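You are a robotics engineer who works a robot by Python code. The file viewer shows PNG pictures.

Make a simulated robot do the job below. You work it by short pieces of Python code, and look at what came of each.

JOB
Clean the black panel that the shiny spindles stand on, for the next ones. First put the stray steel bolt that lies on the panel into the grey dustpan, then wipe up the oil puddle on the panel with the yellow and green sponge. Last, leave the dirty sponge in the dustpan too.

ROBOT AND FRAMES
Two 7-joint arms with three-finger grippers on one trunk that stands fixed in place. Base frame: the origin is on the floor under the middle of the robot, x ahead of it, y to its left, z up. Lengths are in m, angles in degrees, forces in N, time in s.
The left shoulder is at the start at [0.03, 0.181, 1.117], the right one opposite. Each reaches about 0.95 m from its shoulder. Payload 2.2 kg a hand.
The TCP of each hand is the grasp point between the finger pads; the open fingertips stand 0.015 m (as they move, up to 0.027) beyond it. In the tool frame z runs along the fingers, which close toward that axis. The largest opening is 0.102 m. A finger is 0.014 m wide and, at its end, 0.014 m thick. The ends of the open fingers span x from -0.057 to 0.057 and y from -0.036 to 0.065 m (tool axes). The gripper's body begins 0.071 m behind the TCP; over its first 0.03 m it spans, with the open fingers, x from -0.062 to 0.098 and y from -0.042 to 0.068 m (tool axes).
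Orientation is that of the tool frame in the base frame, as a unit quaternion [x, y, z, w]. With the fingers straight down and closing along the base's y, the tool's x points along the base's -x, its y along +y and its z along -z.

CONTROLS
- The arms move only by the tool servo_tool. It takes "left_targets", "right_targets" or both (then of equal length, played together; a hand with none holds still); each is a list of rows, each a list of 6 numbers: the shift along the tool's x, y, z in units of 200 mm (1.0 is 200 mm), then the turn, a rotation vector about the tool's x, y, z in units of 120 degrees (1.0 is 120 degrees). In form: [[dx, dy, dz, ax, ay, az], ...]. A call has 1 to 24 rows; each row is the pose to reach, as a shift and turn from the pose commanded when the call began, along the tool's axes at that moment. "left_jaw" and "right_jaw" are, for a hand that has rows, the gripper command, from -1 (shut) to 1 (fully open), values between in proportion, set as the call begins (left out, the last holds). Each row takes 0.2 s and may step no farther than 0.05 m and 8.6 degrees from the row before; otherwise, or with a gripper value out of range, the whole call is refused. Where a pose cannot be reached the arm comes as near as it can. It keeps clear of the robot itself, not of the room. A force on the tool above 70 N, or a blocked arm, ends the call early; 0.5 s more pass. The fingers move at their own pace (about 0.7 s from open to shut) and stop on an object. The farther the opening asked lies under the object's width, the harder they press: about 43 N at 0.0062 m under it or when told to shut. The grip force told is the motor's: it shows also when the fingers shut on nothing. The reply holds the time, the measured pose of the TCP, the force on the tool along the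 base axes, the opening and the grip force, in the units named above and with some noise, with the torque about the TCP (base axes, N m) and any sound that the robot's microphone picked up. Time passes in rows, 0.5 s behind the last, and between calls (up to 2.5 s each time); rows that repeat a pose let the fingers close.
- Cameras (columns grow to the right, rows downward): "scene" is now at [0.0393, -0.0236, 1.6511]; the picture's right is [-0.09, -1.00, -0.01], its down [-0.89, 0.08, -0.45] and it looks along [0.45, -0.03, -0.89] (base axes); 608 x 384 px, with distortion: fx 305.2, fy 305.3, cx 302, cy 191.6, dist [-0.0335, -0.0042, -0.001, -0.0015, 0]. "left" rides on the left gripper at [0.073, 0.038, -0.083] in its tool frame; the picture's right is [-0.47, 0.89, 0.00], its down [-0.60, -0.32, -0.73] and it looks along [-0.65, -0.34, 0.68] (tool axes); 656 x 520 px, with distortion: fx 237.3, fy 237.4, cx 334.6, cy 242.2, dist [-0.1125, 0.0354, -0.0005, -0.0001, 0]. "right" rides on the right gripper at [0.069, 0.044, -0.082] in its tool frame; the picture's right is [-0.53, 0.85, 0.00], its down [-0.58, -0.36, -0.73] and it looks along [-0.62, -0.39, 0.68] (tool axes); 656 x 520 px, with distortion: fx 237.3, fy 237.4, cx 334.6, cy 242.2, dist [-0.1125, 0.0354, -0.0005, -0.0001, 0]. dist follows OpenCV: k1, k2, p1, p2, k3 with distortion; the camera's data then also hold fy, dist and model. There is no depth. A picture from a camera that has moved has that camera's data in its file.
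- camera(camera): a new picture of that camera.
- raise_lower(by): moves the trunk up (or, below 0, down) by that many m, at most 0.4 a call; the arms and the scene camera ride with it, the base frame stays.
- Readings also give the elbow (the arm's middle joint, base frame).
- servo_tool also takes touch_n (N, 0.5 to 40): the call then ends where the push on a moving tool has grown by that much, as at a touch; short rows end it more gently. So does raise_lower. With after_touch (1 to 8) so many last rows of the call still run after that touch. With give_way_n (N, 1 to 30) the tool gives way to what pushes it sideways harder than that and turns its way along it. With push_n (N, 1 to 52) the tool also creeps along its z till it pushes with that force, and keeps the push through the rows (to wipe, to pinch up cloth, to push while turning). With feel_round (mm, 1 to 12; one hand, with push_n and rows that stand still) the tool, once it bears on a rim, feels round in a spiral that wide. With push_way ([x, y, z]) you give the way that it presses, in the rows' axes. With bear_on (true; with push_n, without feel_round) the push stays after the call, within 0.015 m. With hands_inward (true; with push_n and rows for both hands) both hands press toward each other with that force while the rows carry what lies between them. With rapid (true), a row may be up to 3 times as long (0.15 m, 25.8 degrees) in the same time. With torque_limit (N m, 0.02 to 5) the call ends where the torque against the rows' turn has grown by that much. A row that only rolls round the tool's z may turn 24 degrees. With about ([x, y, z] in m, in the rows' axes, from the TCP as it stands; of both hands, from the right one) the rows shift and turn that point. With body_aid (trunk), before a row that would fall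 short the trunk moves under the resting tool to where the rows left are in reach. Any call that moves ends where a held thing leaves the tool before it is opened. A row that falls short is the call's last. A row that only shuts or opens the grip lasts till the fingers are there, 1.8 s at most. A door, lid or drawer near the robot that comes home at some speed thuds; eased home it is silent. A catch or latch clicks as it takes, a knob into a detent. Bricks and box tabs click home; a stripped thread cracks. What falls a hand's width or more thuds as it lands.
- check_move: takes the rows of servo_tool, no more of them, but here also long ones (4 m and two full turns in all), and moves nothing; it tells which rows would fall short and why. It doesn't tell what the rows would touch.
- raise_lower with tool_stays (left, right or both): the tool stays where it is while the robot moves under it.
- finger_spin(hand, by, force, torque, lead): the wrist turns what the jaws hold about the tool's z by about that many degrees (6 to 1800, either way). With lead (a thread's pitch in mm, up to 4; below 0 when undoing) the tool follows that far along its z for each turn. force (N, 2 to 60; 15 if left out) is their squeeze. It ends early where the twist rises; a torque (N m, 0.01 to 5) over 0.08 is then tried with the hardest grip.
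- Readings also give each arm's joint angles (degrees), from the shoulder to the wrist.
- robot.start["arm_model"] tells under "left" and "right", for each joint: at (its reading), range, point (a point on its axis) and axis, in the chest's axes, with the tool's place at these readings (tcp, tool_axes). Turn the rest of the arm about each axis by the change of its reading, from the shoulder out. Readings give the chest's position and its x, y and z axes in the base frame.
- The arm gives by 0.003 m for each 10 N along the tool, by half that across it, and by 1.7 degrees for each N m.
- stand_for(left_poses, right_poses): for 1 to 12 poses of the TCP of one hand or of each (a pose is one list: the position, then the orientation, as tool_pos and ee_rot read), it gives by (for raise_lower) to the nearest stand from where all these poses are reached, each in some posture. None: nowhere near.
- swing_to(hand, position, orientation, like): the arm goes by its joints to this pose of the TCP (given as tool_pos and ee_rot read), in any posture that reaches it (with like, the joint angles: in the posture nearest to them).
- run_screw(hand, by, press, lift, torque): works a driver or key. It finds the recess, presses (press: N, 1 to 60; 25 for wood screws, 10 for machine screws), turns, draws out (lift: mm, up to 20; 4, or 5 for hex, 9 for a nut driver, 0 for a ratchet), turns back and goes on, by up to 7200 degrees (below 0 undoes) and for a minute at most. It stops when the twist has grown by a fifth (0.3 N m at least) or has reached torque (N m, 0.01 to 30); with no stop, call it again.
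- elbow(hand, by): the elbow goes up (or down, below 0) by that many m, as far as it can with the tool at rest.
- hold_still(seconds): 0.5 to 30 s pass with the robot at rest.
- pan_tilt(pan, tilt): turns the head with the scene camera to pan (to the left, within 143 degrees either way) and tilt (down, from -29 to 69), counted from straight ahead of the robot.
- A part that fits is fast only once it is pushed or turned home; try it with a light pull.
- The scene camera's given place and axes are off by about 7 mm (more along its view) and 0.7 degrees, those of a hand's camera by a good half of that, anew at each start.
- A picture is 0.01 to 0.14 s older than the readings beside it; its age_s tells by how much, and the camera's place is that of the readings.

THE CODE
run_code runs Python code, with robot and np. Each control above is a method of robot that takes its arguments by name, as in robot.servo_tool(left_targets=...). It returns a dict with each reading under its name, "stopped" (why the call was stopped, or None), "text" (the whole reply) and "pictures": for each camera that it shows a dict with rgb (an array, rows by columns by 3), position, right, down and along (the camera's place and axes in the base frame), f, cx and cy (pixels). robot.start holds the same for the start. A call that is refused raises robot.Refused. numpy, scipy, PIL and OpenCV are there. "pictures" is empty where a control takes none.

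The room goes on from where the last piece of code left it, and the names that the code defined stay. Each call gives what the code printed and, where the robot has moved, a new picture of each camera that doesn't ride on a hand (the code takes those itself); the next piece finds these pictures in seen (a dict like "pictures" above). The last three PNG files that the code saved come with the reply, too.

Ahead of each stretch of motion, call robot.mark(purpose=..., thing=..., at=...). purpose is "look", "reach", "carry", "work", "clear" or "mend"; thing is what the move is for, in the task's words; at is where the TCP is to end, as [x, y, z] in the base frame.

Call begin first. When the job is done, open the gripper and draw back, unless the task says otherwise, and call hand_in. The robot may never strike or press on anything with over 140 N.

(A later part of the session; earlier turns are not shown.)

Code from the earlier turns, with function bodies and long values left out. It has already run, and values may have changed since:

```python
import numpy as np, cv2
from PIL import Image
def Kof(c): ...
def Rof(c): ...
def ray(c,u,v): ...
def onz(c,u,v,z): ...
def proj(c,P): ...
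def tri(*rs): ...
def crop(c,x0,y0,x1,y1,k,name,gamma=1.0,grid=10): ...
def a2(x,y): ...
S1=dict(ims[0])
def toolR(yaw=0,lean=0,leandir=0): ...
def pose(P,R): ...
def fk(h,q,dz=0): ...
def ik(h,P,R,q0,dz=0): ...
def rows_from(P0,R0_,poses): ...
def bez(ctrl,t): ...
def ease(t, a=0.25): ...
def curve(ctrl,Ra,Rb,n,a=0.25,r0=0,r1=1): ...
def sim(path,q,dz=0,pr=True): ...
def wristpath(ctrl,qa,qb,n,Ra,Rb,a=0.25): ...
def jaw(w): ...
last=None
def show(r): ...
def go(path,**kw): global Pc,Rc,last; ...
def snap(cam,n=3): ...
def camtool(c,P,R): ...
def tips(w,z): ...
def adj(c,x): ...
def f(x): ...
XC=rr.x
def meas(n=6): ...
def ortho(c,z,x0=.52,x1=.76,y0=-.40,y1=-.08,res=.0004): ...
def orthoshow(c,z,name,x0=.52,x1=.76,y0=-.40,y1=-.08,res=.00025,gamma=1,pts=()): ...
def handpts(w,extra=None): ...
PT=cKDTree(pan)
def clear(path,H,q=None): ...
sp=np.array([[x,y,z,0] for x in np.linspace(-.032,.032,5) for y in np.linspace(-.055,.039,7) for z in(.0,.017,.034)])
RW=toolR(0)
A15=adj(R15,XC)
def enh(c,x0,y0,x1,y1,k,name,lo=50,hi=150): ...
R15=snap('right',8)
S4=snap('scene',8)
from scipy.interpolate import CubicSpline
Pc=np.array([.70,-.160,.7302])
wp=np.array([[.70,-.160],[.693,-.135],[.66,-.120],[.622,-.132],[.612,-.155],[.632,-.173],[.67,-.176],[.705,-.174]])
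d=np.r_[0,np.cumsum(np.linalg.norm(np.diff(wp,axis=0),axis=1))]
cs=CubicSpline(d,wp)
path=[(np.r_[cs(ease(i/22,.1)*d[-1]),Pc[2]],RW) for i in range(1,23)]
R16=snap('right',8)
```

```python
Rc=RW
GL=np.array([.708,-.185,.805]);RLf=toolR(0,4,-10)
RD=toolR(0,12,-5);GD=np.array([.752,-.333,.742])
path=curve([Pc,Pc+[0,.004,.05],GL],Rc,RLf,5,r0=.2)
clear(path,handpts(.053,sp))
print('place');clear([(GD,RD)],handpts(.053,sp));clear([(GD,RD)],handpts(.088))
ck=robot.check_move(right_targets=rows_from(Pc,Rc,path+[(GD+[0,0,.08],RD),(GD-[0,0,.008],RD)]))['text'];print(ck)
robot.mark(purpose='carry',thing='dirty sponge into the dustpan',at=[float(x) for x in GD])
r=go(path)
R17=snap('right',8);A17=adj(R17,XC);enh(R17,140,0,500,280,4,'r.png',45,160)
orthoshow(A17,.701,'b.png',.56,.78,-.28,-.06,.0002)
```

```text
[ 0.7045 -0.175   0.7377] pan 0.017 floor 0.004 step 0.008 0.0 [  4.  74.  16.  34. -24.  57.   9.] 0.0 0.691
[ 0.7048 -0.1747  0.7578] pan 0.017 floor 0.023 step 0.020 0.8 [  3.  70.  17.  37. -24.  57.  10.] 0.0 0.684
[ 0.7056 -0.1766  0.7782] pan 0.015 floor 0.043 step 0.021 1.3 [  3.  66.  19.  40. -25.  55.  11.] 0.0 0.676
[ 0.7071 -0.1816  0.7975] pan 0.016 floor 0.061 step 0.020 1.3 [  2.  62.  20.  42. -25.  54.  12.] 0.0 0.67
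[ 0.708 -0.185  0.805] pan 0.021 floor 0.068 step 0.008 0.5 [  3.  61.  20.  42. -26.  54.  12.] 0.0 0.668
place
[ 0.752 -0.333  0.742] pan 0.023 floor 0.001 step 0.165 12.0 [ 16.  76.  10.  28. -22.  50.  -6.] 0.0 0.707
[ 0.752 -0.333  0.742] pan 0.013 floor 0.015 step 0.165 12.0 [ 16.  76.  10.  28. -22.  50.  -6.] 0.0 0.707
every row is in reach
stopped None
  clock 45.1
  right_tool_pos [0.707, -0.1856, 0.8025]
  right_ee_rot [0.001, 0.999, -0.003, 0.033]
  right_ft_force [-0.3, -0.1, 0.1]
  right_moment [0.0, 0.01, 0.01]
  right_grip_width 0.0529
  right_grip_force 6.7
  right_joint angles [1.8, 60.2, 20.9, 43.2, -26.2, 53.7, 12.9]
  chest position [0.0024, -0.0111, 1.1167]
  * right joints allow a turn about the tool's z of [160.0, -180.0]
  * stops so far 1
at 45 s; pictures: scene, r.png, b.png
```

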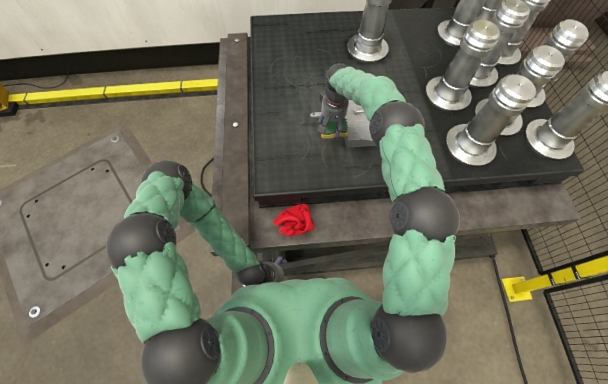

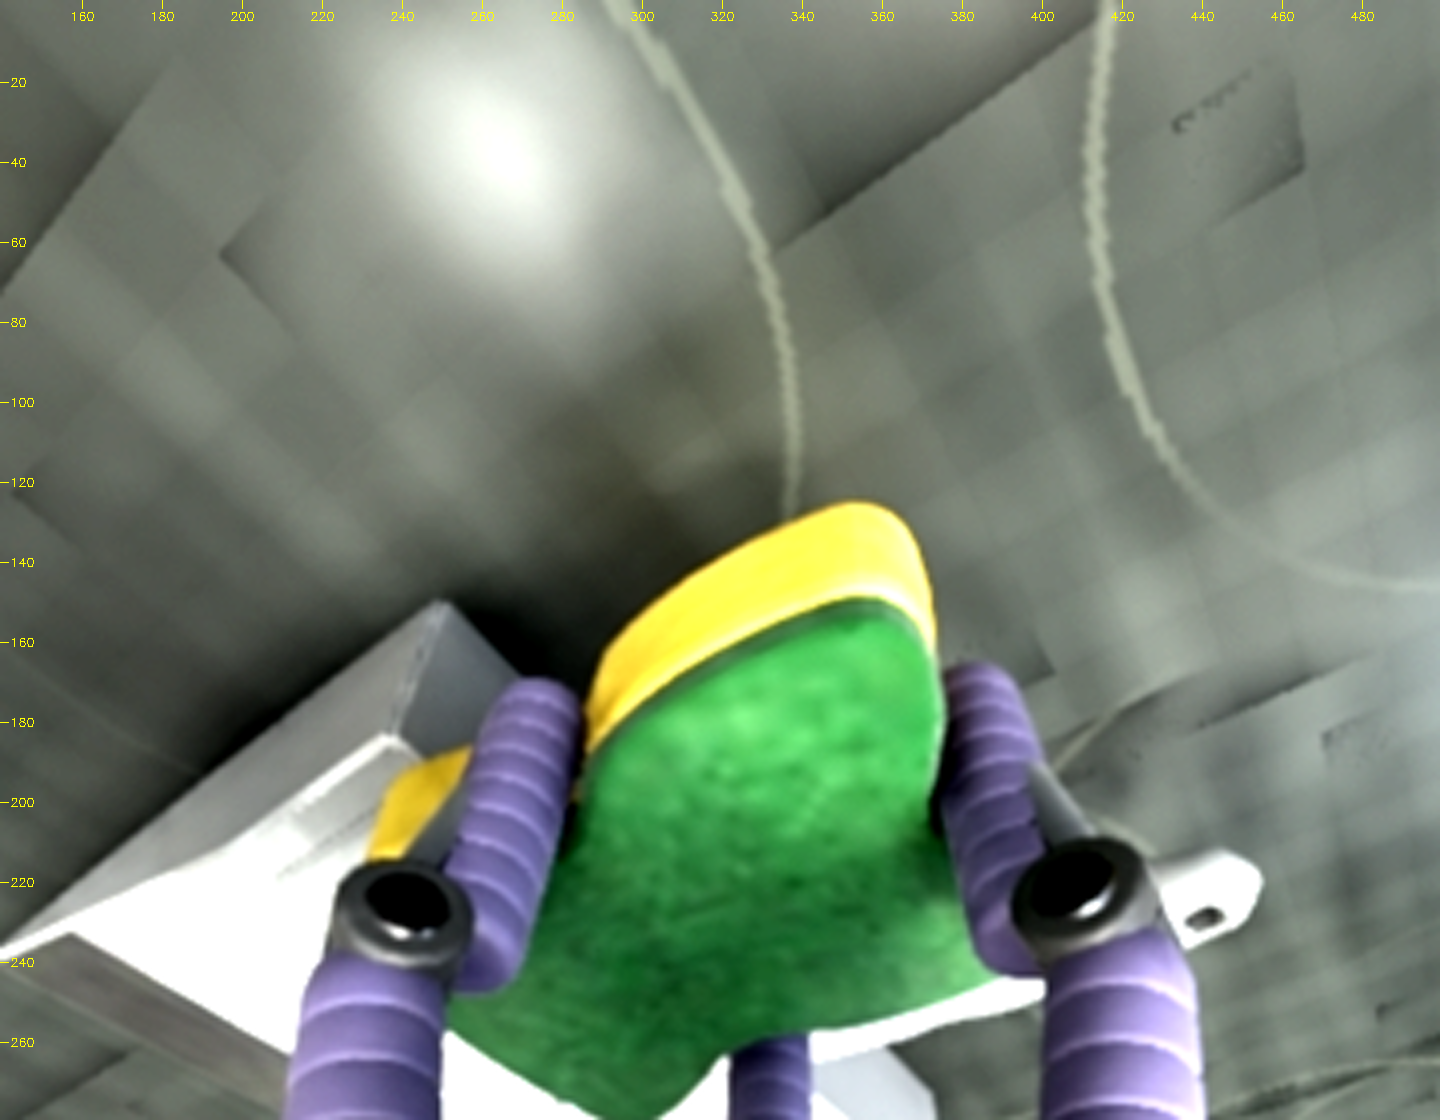

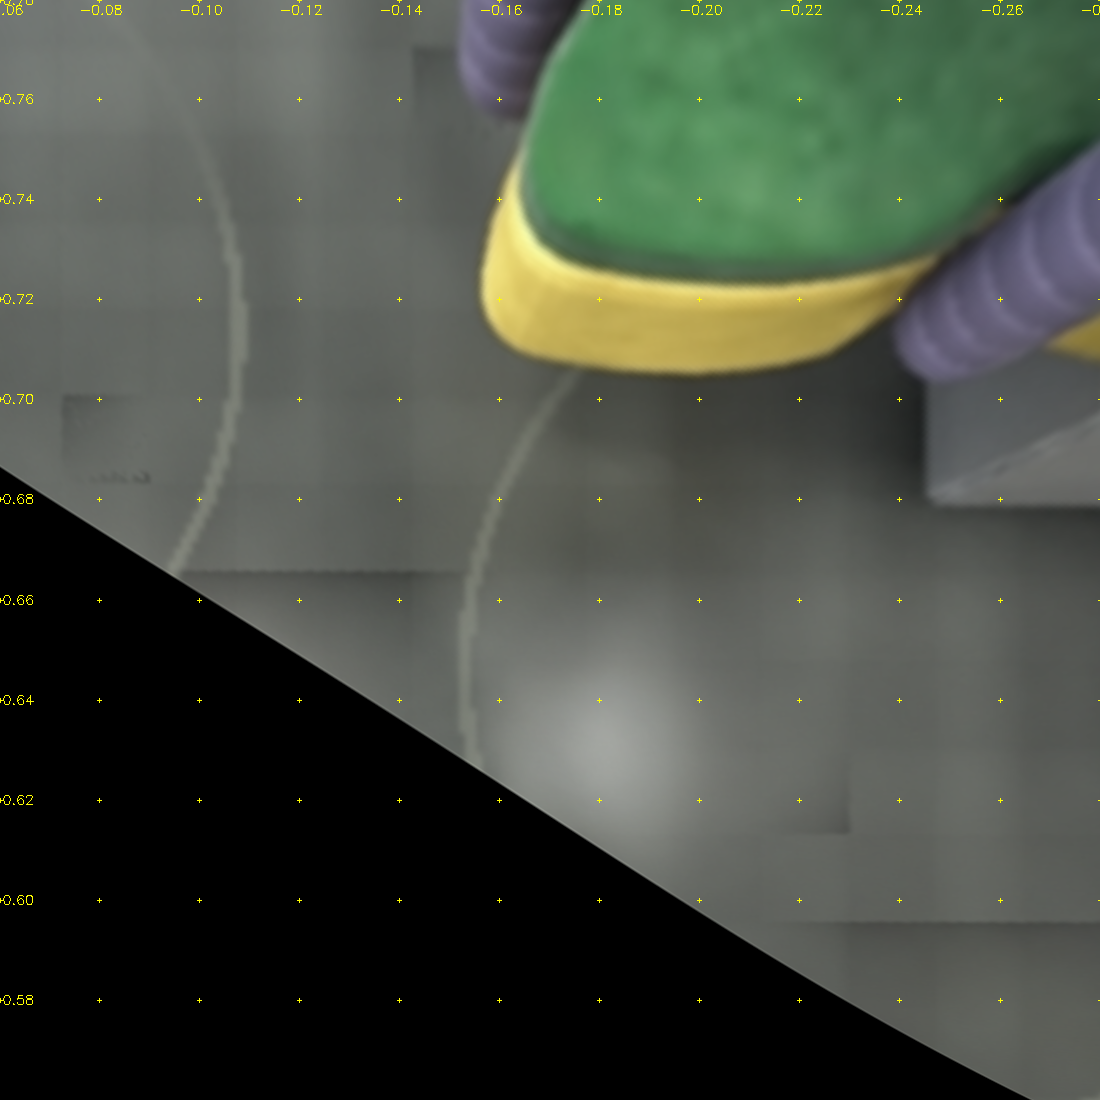

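```python
Pm,Rm=meas(1);print(Pm)
Pc=(Pm+np.array(last['right_tool_pos']))/2
GD=np.array([.752,-.334,.760])
path=curve([Pc,[.715,-.22,.835],[.75,-.345,.845],GD],Rc,RD,10,a=.3)
H=handpts(.053,sp);clear(path,H)
mn=min((PT.query(H[:,:3]@R.T+P)[0]-H[:,3]).min() for P,R in path)
ck=robot.check_move(right_targets=rows_from(Pc,Rc,path+[(GD-[0,0,.022],RD)]))['text'];print(ck,mn)
if ck.startswith('every') and mn>.017:
    r=go(path)
    R18=snap('right');crop(R18,0,0,656,520,2,'r.png',1.0,40)
    S5=snap('scene',8);enh(S5,270,100,400,195,10,'a.png',35,150)
```

```text
[ 0.7061 -0.1846  0.8055]
[ 0.7075 -0.1888  0.8069] pan 0.022 floor 0.070 step 0.005 0.2 [  3.  60.  21.  43. -26.  54.  11.] 0.0 0.666
[ 0.7106 -0.2009  0.814 ] pan 0.028 floor 0.077 step 0.014 0.6 [  4.  60.  20.  43. -26.  54.  10.] 0.0 0.666
[ 0.7164 -0.2228  0.8217] pan 0.035 floor 0.084 step 0.024 1.0 [  5.  59.  19.  43. -25.  54.   8.] 0.0 0.669
[ 0.724  -0.2501  0.8261] pan 0.039 floor 0.088 step 0.029 1.1 [  7.  59.  18.  42. -25.  54.   5.] 0.0 0.673
[ 0.732  -0.2776  0.8254] pan 0.037 floor 0.087 step 0.029 1.1 [  9.  61.  17.  40. -24.  54.   2.] 0.0 0.68
[ 0.74   -0.3041  0.8181] pan 0.029 floor 0.079 step 0.029 1.1 [ 11.  64.  15.  37. -23.  53.  -1.] 0.0 0.688
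[ 0.7471 -0.3256  0.8009] pan 0.028 floor 0.061 step 0.028 1.1 [ 14.  68.  12.  34. -22.  53.  -4.] 0.0 0.697
[ 0.7509 -0.3341  0.7791] pan 0.033 floor 0.039 step 0.024 1.0 [ 15.  71.  11.  31. -22.  52.  -5.] 0.0 0.702
[ 0.7518 -0.3345  0.7648] pan 0.032 floor 0.024 step 0.014 0.6 [ 15.  73.  11.  30. -22.  50.  -6.] 0.0 0.703
[ 0.752 -0.334  0.76 ] pan 0.032 floor 0.019 step 0.005 0.2 [ 15.  73.  11.  30. -22.  50.  -6.] 0.0 0.704
every row is in reach 0.021683130613014183
stopped None
  clock 48.1
  right_tool_pos [0.7541, -0.3343, 0.7585]
  right_ee_rot [-0.001, 0.994, -0.004, 0.105]
  right_ft_force [-0.7, -0.4, 1.1]
  right_moment [0.01, -0.01, 0.0]
  right_grip_width 0.0529
  right_grip_force 6.6
  right_joint angles [14.6, 71.3, 12.6, 31.9, -22.7, 48.7, -4.2]
  chest position [0.0025, -0.0115, 1.1167]
  * right joints allow a turn about the tool's z of [180.0, -160.0]
  * stops so far 1
at 48 s; pictures: scene, r.png, a.png
```

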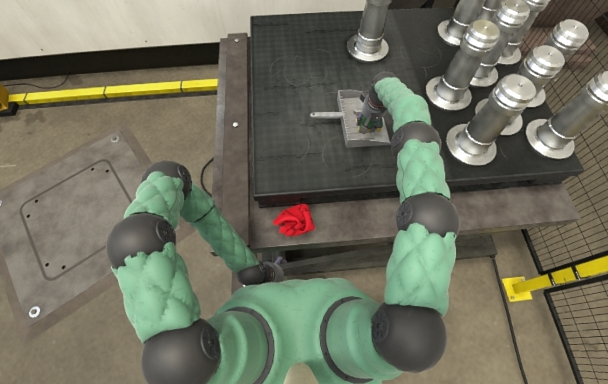

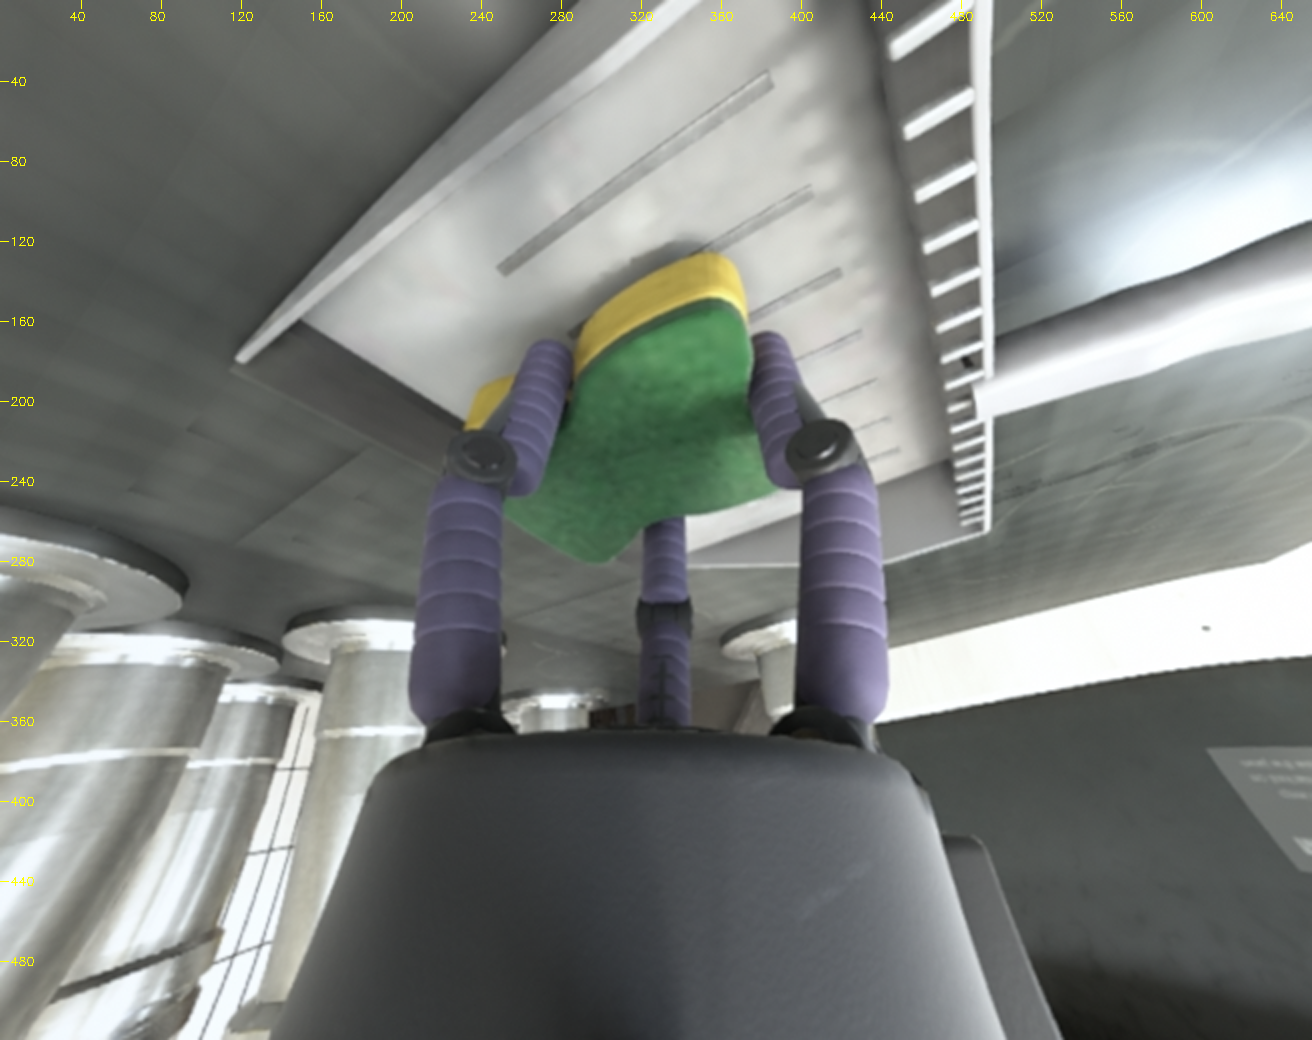

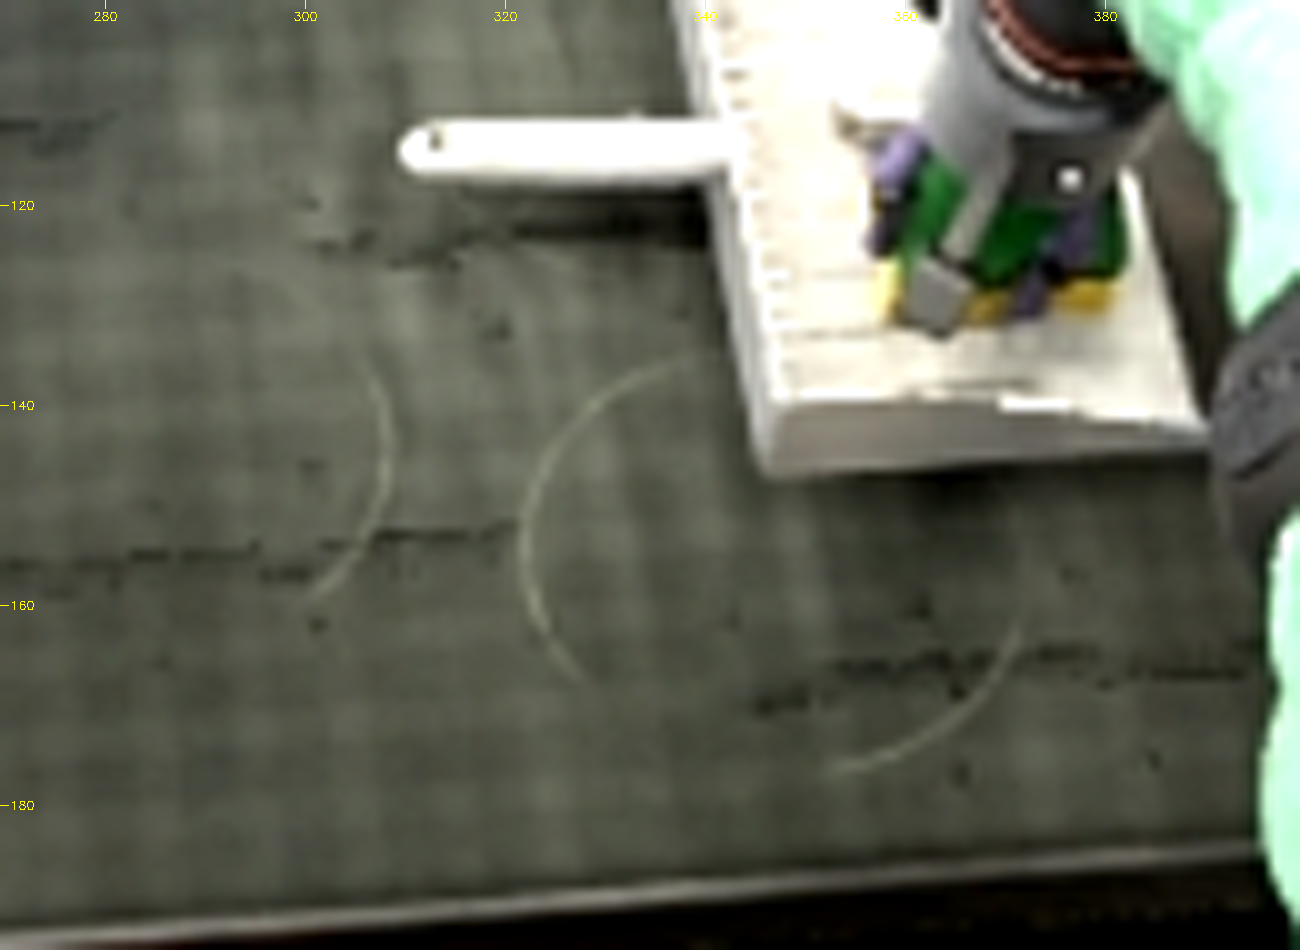

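```python
zs=[.755,.751,.748,.746,.744,.742,.740]
r=go([(np.array([.752,-.332,z]),RD) for z in zs],touch_n=2.0)
R19=snap('right');crop(R19,0,0,656,520,2,'r.png',1.0,40)
back=-RD[:,2]
clear([(Pc+back*d_,RD) for d_ in(0,.02,.04,.06)],handpts(.09))
```

```text
stopped None
  clock 50.0
  right_tool_pos [0.7544, -0.3321, 0.7391]
  right_ee_rot [0.0, 0.994, -0.004, 0.105]
  right_ft_force [0.2, -0.3, 0.9]
  right_moment [-0.01, -0.01, 0.02]
  right_grip_width 0.0529
  right_grip_force 7.1
  right_joint angles [15.0, 74.8, 11.3, 29.7, -22.6, 48.5, -4.5]
  chest position [0.0025, -0.0114, 1.1167]
  * right joints allow a turn about the tool's z of [180.0, -160.0]
  * stops so far 1
[ 0.752 -0.332  0.74 ] pan 0.011 floor 0.014 step 0.000 0.0 [ 16.  77.  10.  28. -22.  49.  -6.] 0.0 0.707
[ 0.7479 -0.3316  0.7596] pan 0.011 floor 0.033 step 0.020 0.0 [ 15.  72.  12.  32. -22.  49.  -5.] 0.0 0.699
[ 0.7437 -0.3313  0.7791] pan 0.018 floor 0.053 step 0.020 0.0 [ 15.  67.  14.  35. -23.  48.  -4.] 0.0 0.692
[ 0.7396 -0.3309  0.7987] pan 0.034 floor 0.072 step 0.020 0.0 [ 14.  63.  16.  38. -23.  48.  -3.] 0.0 0.685
at 50 s; pictures: scene, r.png
```

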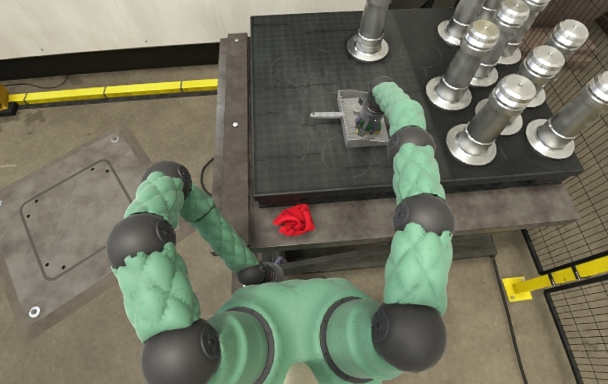

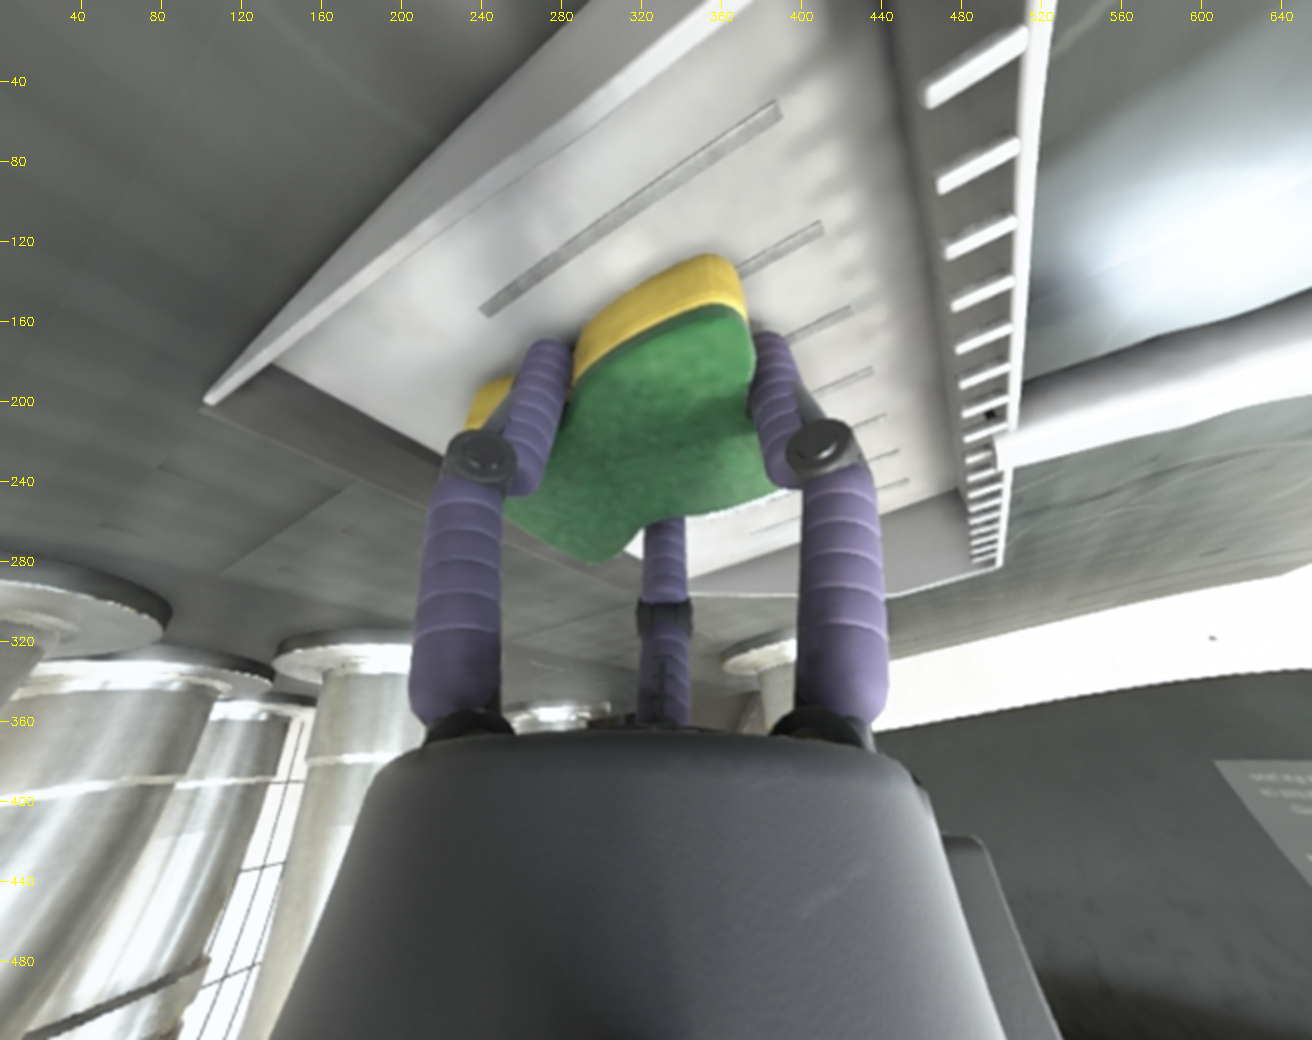

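```python
GE=np.array([.56,-.34,.88])
path=[(Pc,Rc)]*4+curve([Pc,Pc+back*.11,[.68,-.335,.88],GE],Rc,Rc,11,a=.35)
H=handpts(.09);mn=min((PT.query(H[:,:3]@R.T+P)[0]-H[:,3]).min() for P,R in path)
clear(path[3:],H)
ck=robot.check_move(right_targets=rows_from(Pc,Rc,path))['text'];print(ck,mn)
if ck.startswith('every') and mn>.008:
    robot.mark(purpose='clear',thing='dirty sponge',at=[float(x) for x in GE])
    r=go(path,right_jaw=jaw(.092))
    print(r['text'])
    R20=snap('right',5);crop(R20,0,0,656,520,2,'r.png',1.0,40)
    S6=snap('scene',8);crop(S6,240,60,440,250,6,'a.png',0.85,20)
    df=np.abs(S6['rgb'].astype(int)-S1['rgb'].astype(int)).max(2)
    Image.fromarray(np.clip(df*3,0,255).astype(np.uint8)).resize((1216,768)).save('b.png')
```

```text
[ 0.752 -0.332  0.74 ] pan 0.011 floor 0.014 step 0.000 0.0 [ 16.  77.  10.  28. -22.  49.  -6.] 0.0 0.707
[ 0.751  -0.3319  0.7447] pan 0.011 floor 0.018 step 0.005 0.0 [ 16.  75.  11.  29. -22.  49.  -6.] 0.0 0.705
[ 0.7475 -0.3317  0.7588] pan 0.011 floor 0.033 step 0.015 0.0 [ 15.  72.  12.  32. -22.  48.  -5.] 0.0 0.699
[ 0.7404 -0.3316  0.7819] pan 0.020 floor 0.056 step 0.024 0.0 [ 15.  66.  15.  37. -23.  47.  -3.] 0.0 0.688
[ 0.7263 -0.3318  0.8126] pan 0.047 floor 0.086 step 0.034 0.0 [ 14.  58.  18.  43. -24.  46.  -2.] 0.0 0.67
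[ 0.7032 -0.3328  0.8416] pan 0.076 floor 0.115 step 0.037 0.0 [ 14.  49.  22.  50. -25.  44.  -0.] 0.0 0.645
[ 0.6722 -0.3345  0.862 ] pan 0.095 floor 0.136 step 0.037 0.0 [ 14.  40.  26.  58. -26.  41.   1.] 0.0 0.614
[ 0.6368 -0.3364  0.8734] pan 0.113 floor 0.147 step 0.037 0.0 [ 15.  32.  29.  66. -28.  38.   3.] 0.0 0.58
[ 0.6035 -0.3381  0.8782] pan 0.132 floor 0.152 step 0.034 0.0 [ 16.  26.  32.  73. -30.  35.   5.] 0.0 0.548
[ 0.5793 -0.3392  0.8797] pan 0.146 floor 0.153 step 0.024 0.0 [ 16.  21.  35.  77. -31.  33.   6.] 0.0 0.525
[ 0.5648 -0.3398  0.88  ] pan 0.152 floor 0.154 step 0.015 0.0 [ 17.  19.  36.  79. -32.  32.   6.] 0.0 0.512
[ 0.56 -0.34  0.88] pan 0.154 floor 0.154 step 0.005 0.0 [ 17.  18.  36.  80. -32.  31.   6.] 0.0 0.507
every row is in reach 0.01082280822288599
stopped None
  clock 54.5
  right_tool_pos [0.5631, -0.3381, 0.8781]
  right_ee_rot [0.0, 0.994, -0.004, 0.105]
  right_ft_force [-0.8, -0.4, -0.2]
  right_moment [0.02, -0.01, -0.03]
  right_grip_width 0.09
  right_grip_force 0.1
  right_joint angles [16.1, 17.0, 37.9, 79.8, -32.8, 31.4, 7.8]
  chest position [0.002, -0.0125, 1.1177]
  * right joints allow a turn about the tool's z of [170.0, -180.0]
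  * stops so far 1
clock: 54.5
left_tool_pos: [0.2423, 0.0337, 0.5732]
left_ee_rot: [-0.122, 0.979, -0.164, 0.021]
left_ft_force: [1.4, -0.7, 0.5]
left_moment: [0.03, -0.02, -0.01]
left_grip_width: 0.1
left_grip_force: 0.0
left_joint angles: [14.4, 69.6, 34.4, 107.6, -0.4, -36.5, -0.7]
left_elbow: [0.3647, 0.2559, 1.0707]
right_tool_pos: [0.5631, -0.3381, 0.8781]
right_ee_rot: [0.0, 0.994, -0.004, 0.105]
right_ft_force: [-0.8, -0.4, -0.2]
right_moment: [0.02, -0.01, -0.03]
right_grip_width: 0.09
right_grip_force: 0.1
right_joint angles: [16.1, 17.0, 37.9, 79.8, -32.8, 31.4, 7.8]
right_elbow: [0.251, -0.3277, 1.3362]
right joints allow a turn about the tool's z of: [170.0, -180.0]
trunk travel left (down, up): [-0.201, 0.339]
chest position: [0.002, -0.0125, 1.1177]
chest axes: [[1.0, -0.0001, -0.0022], [0.0001, 0.9999, 0.0101], [0.0022, -0.0101, 0.9999]]
head pan, tilt: [-5.0, 63.1]
stops so far: 1
at 55 s; pictures: scene, r.png, a.png, b.png
```

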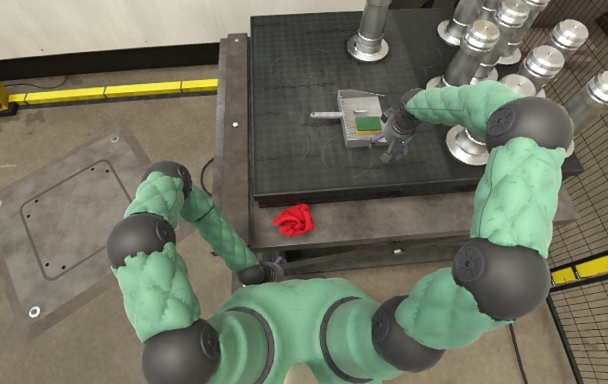

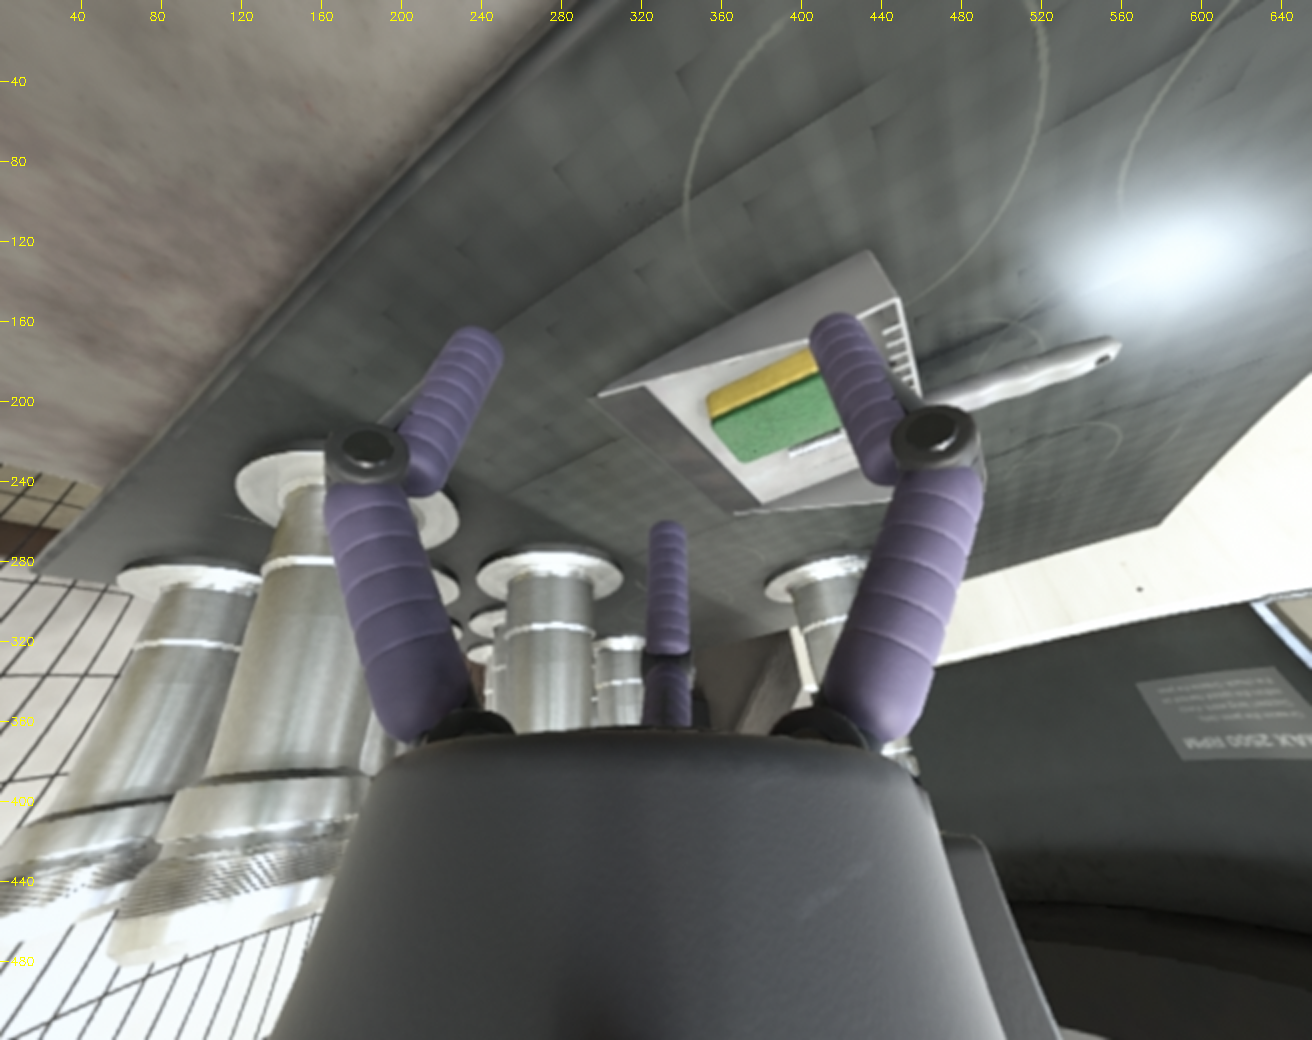

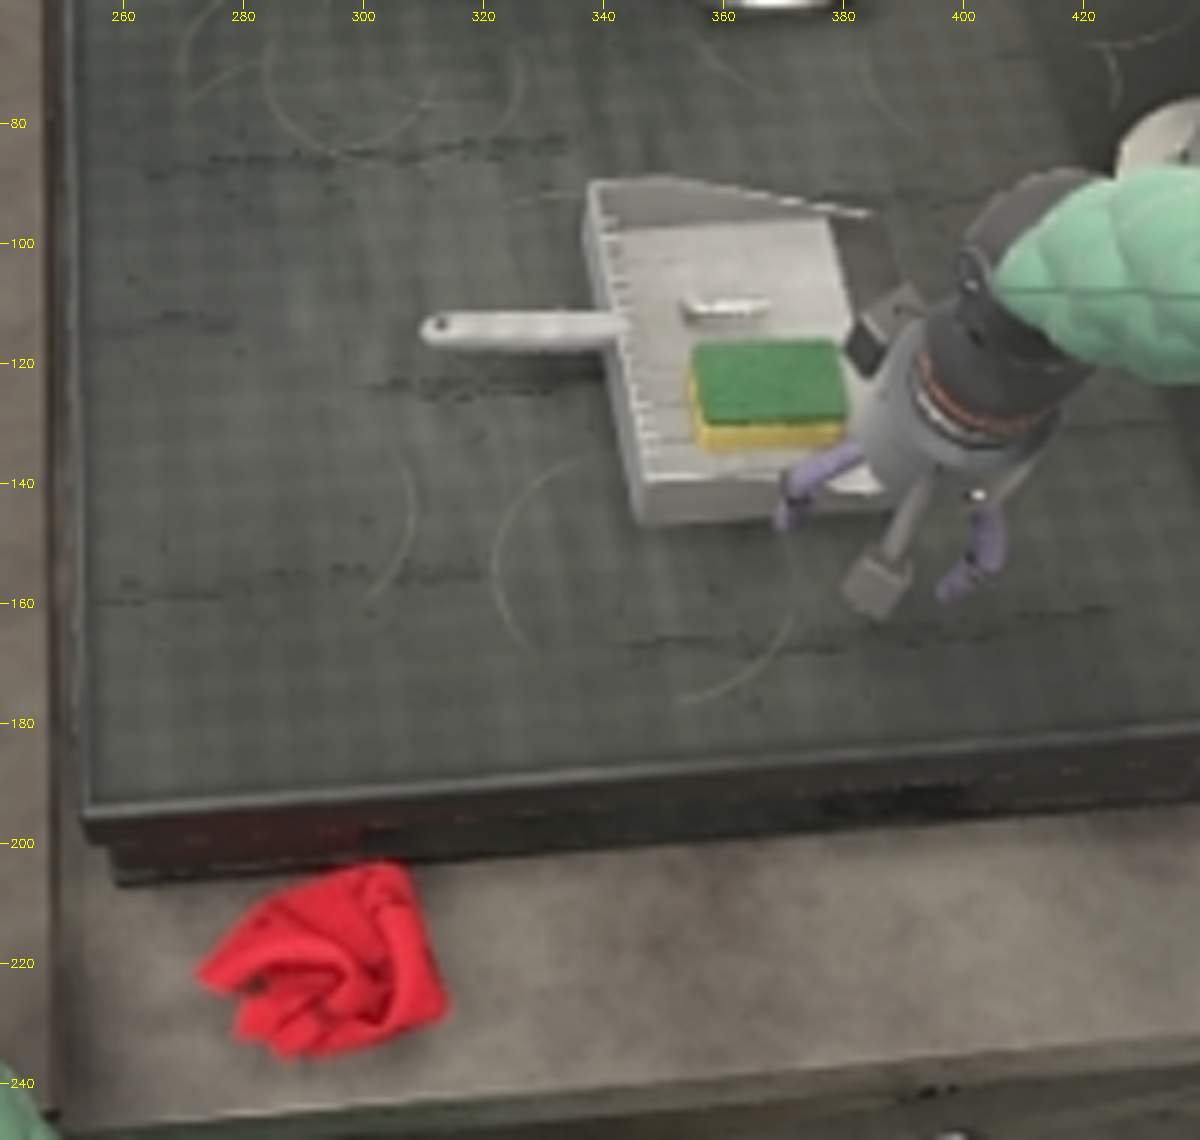

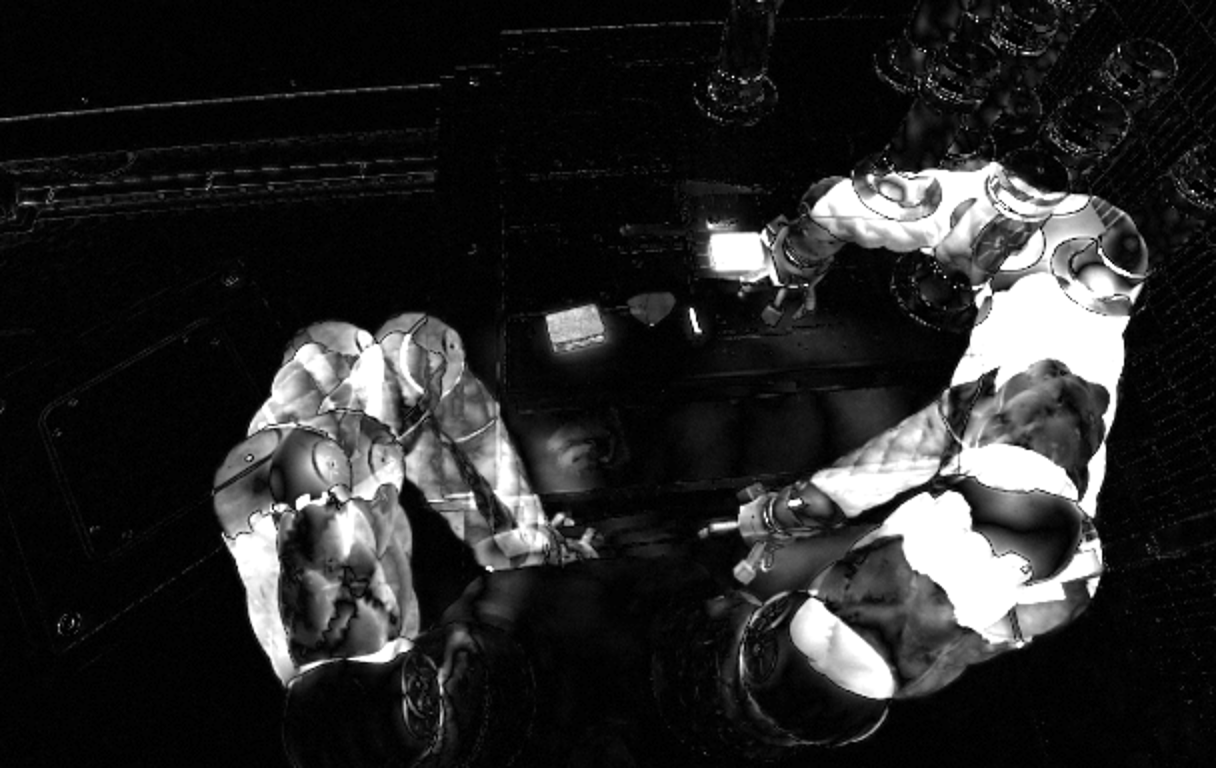

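```python
R21=snap('right',8);enh(R21,380,0,640,190,5,'r.png',60,190)
```

```text
at 55 s; pictures: r.png
```

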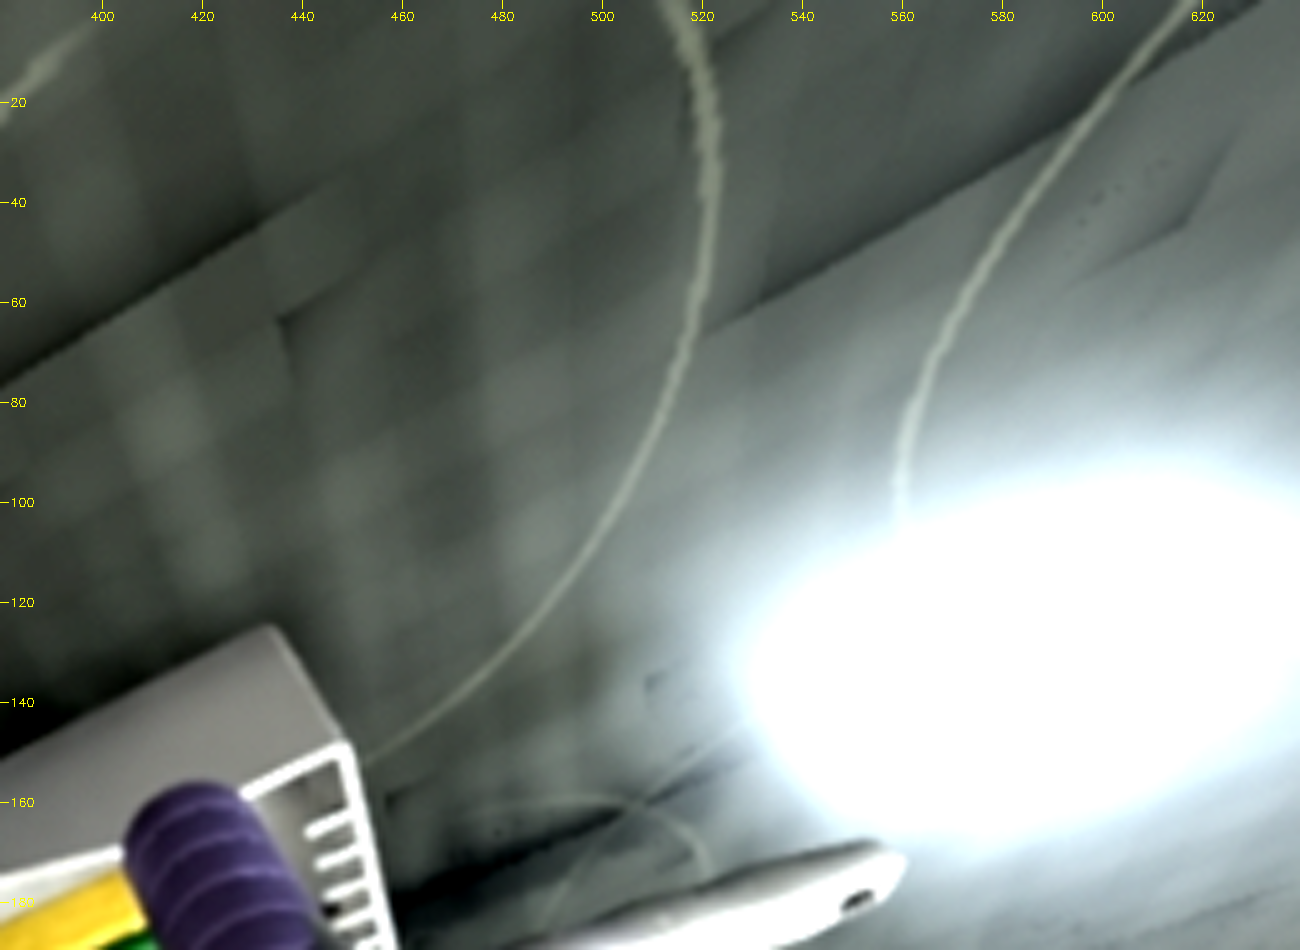

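Request:
hand_in()

```text
Handed in.
```

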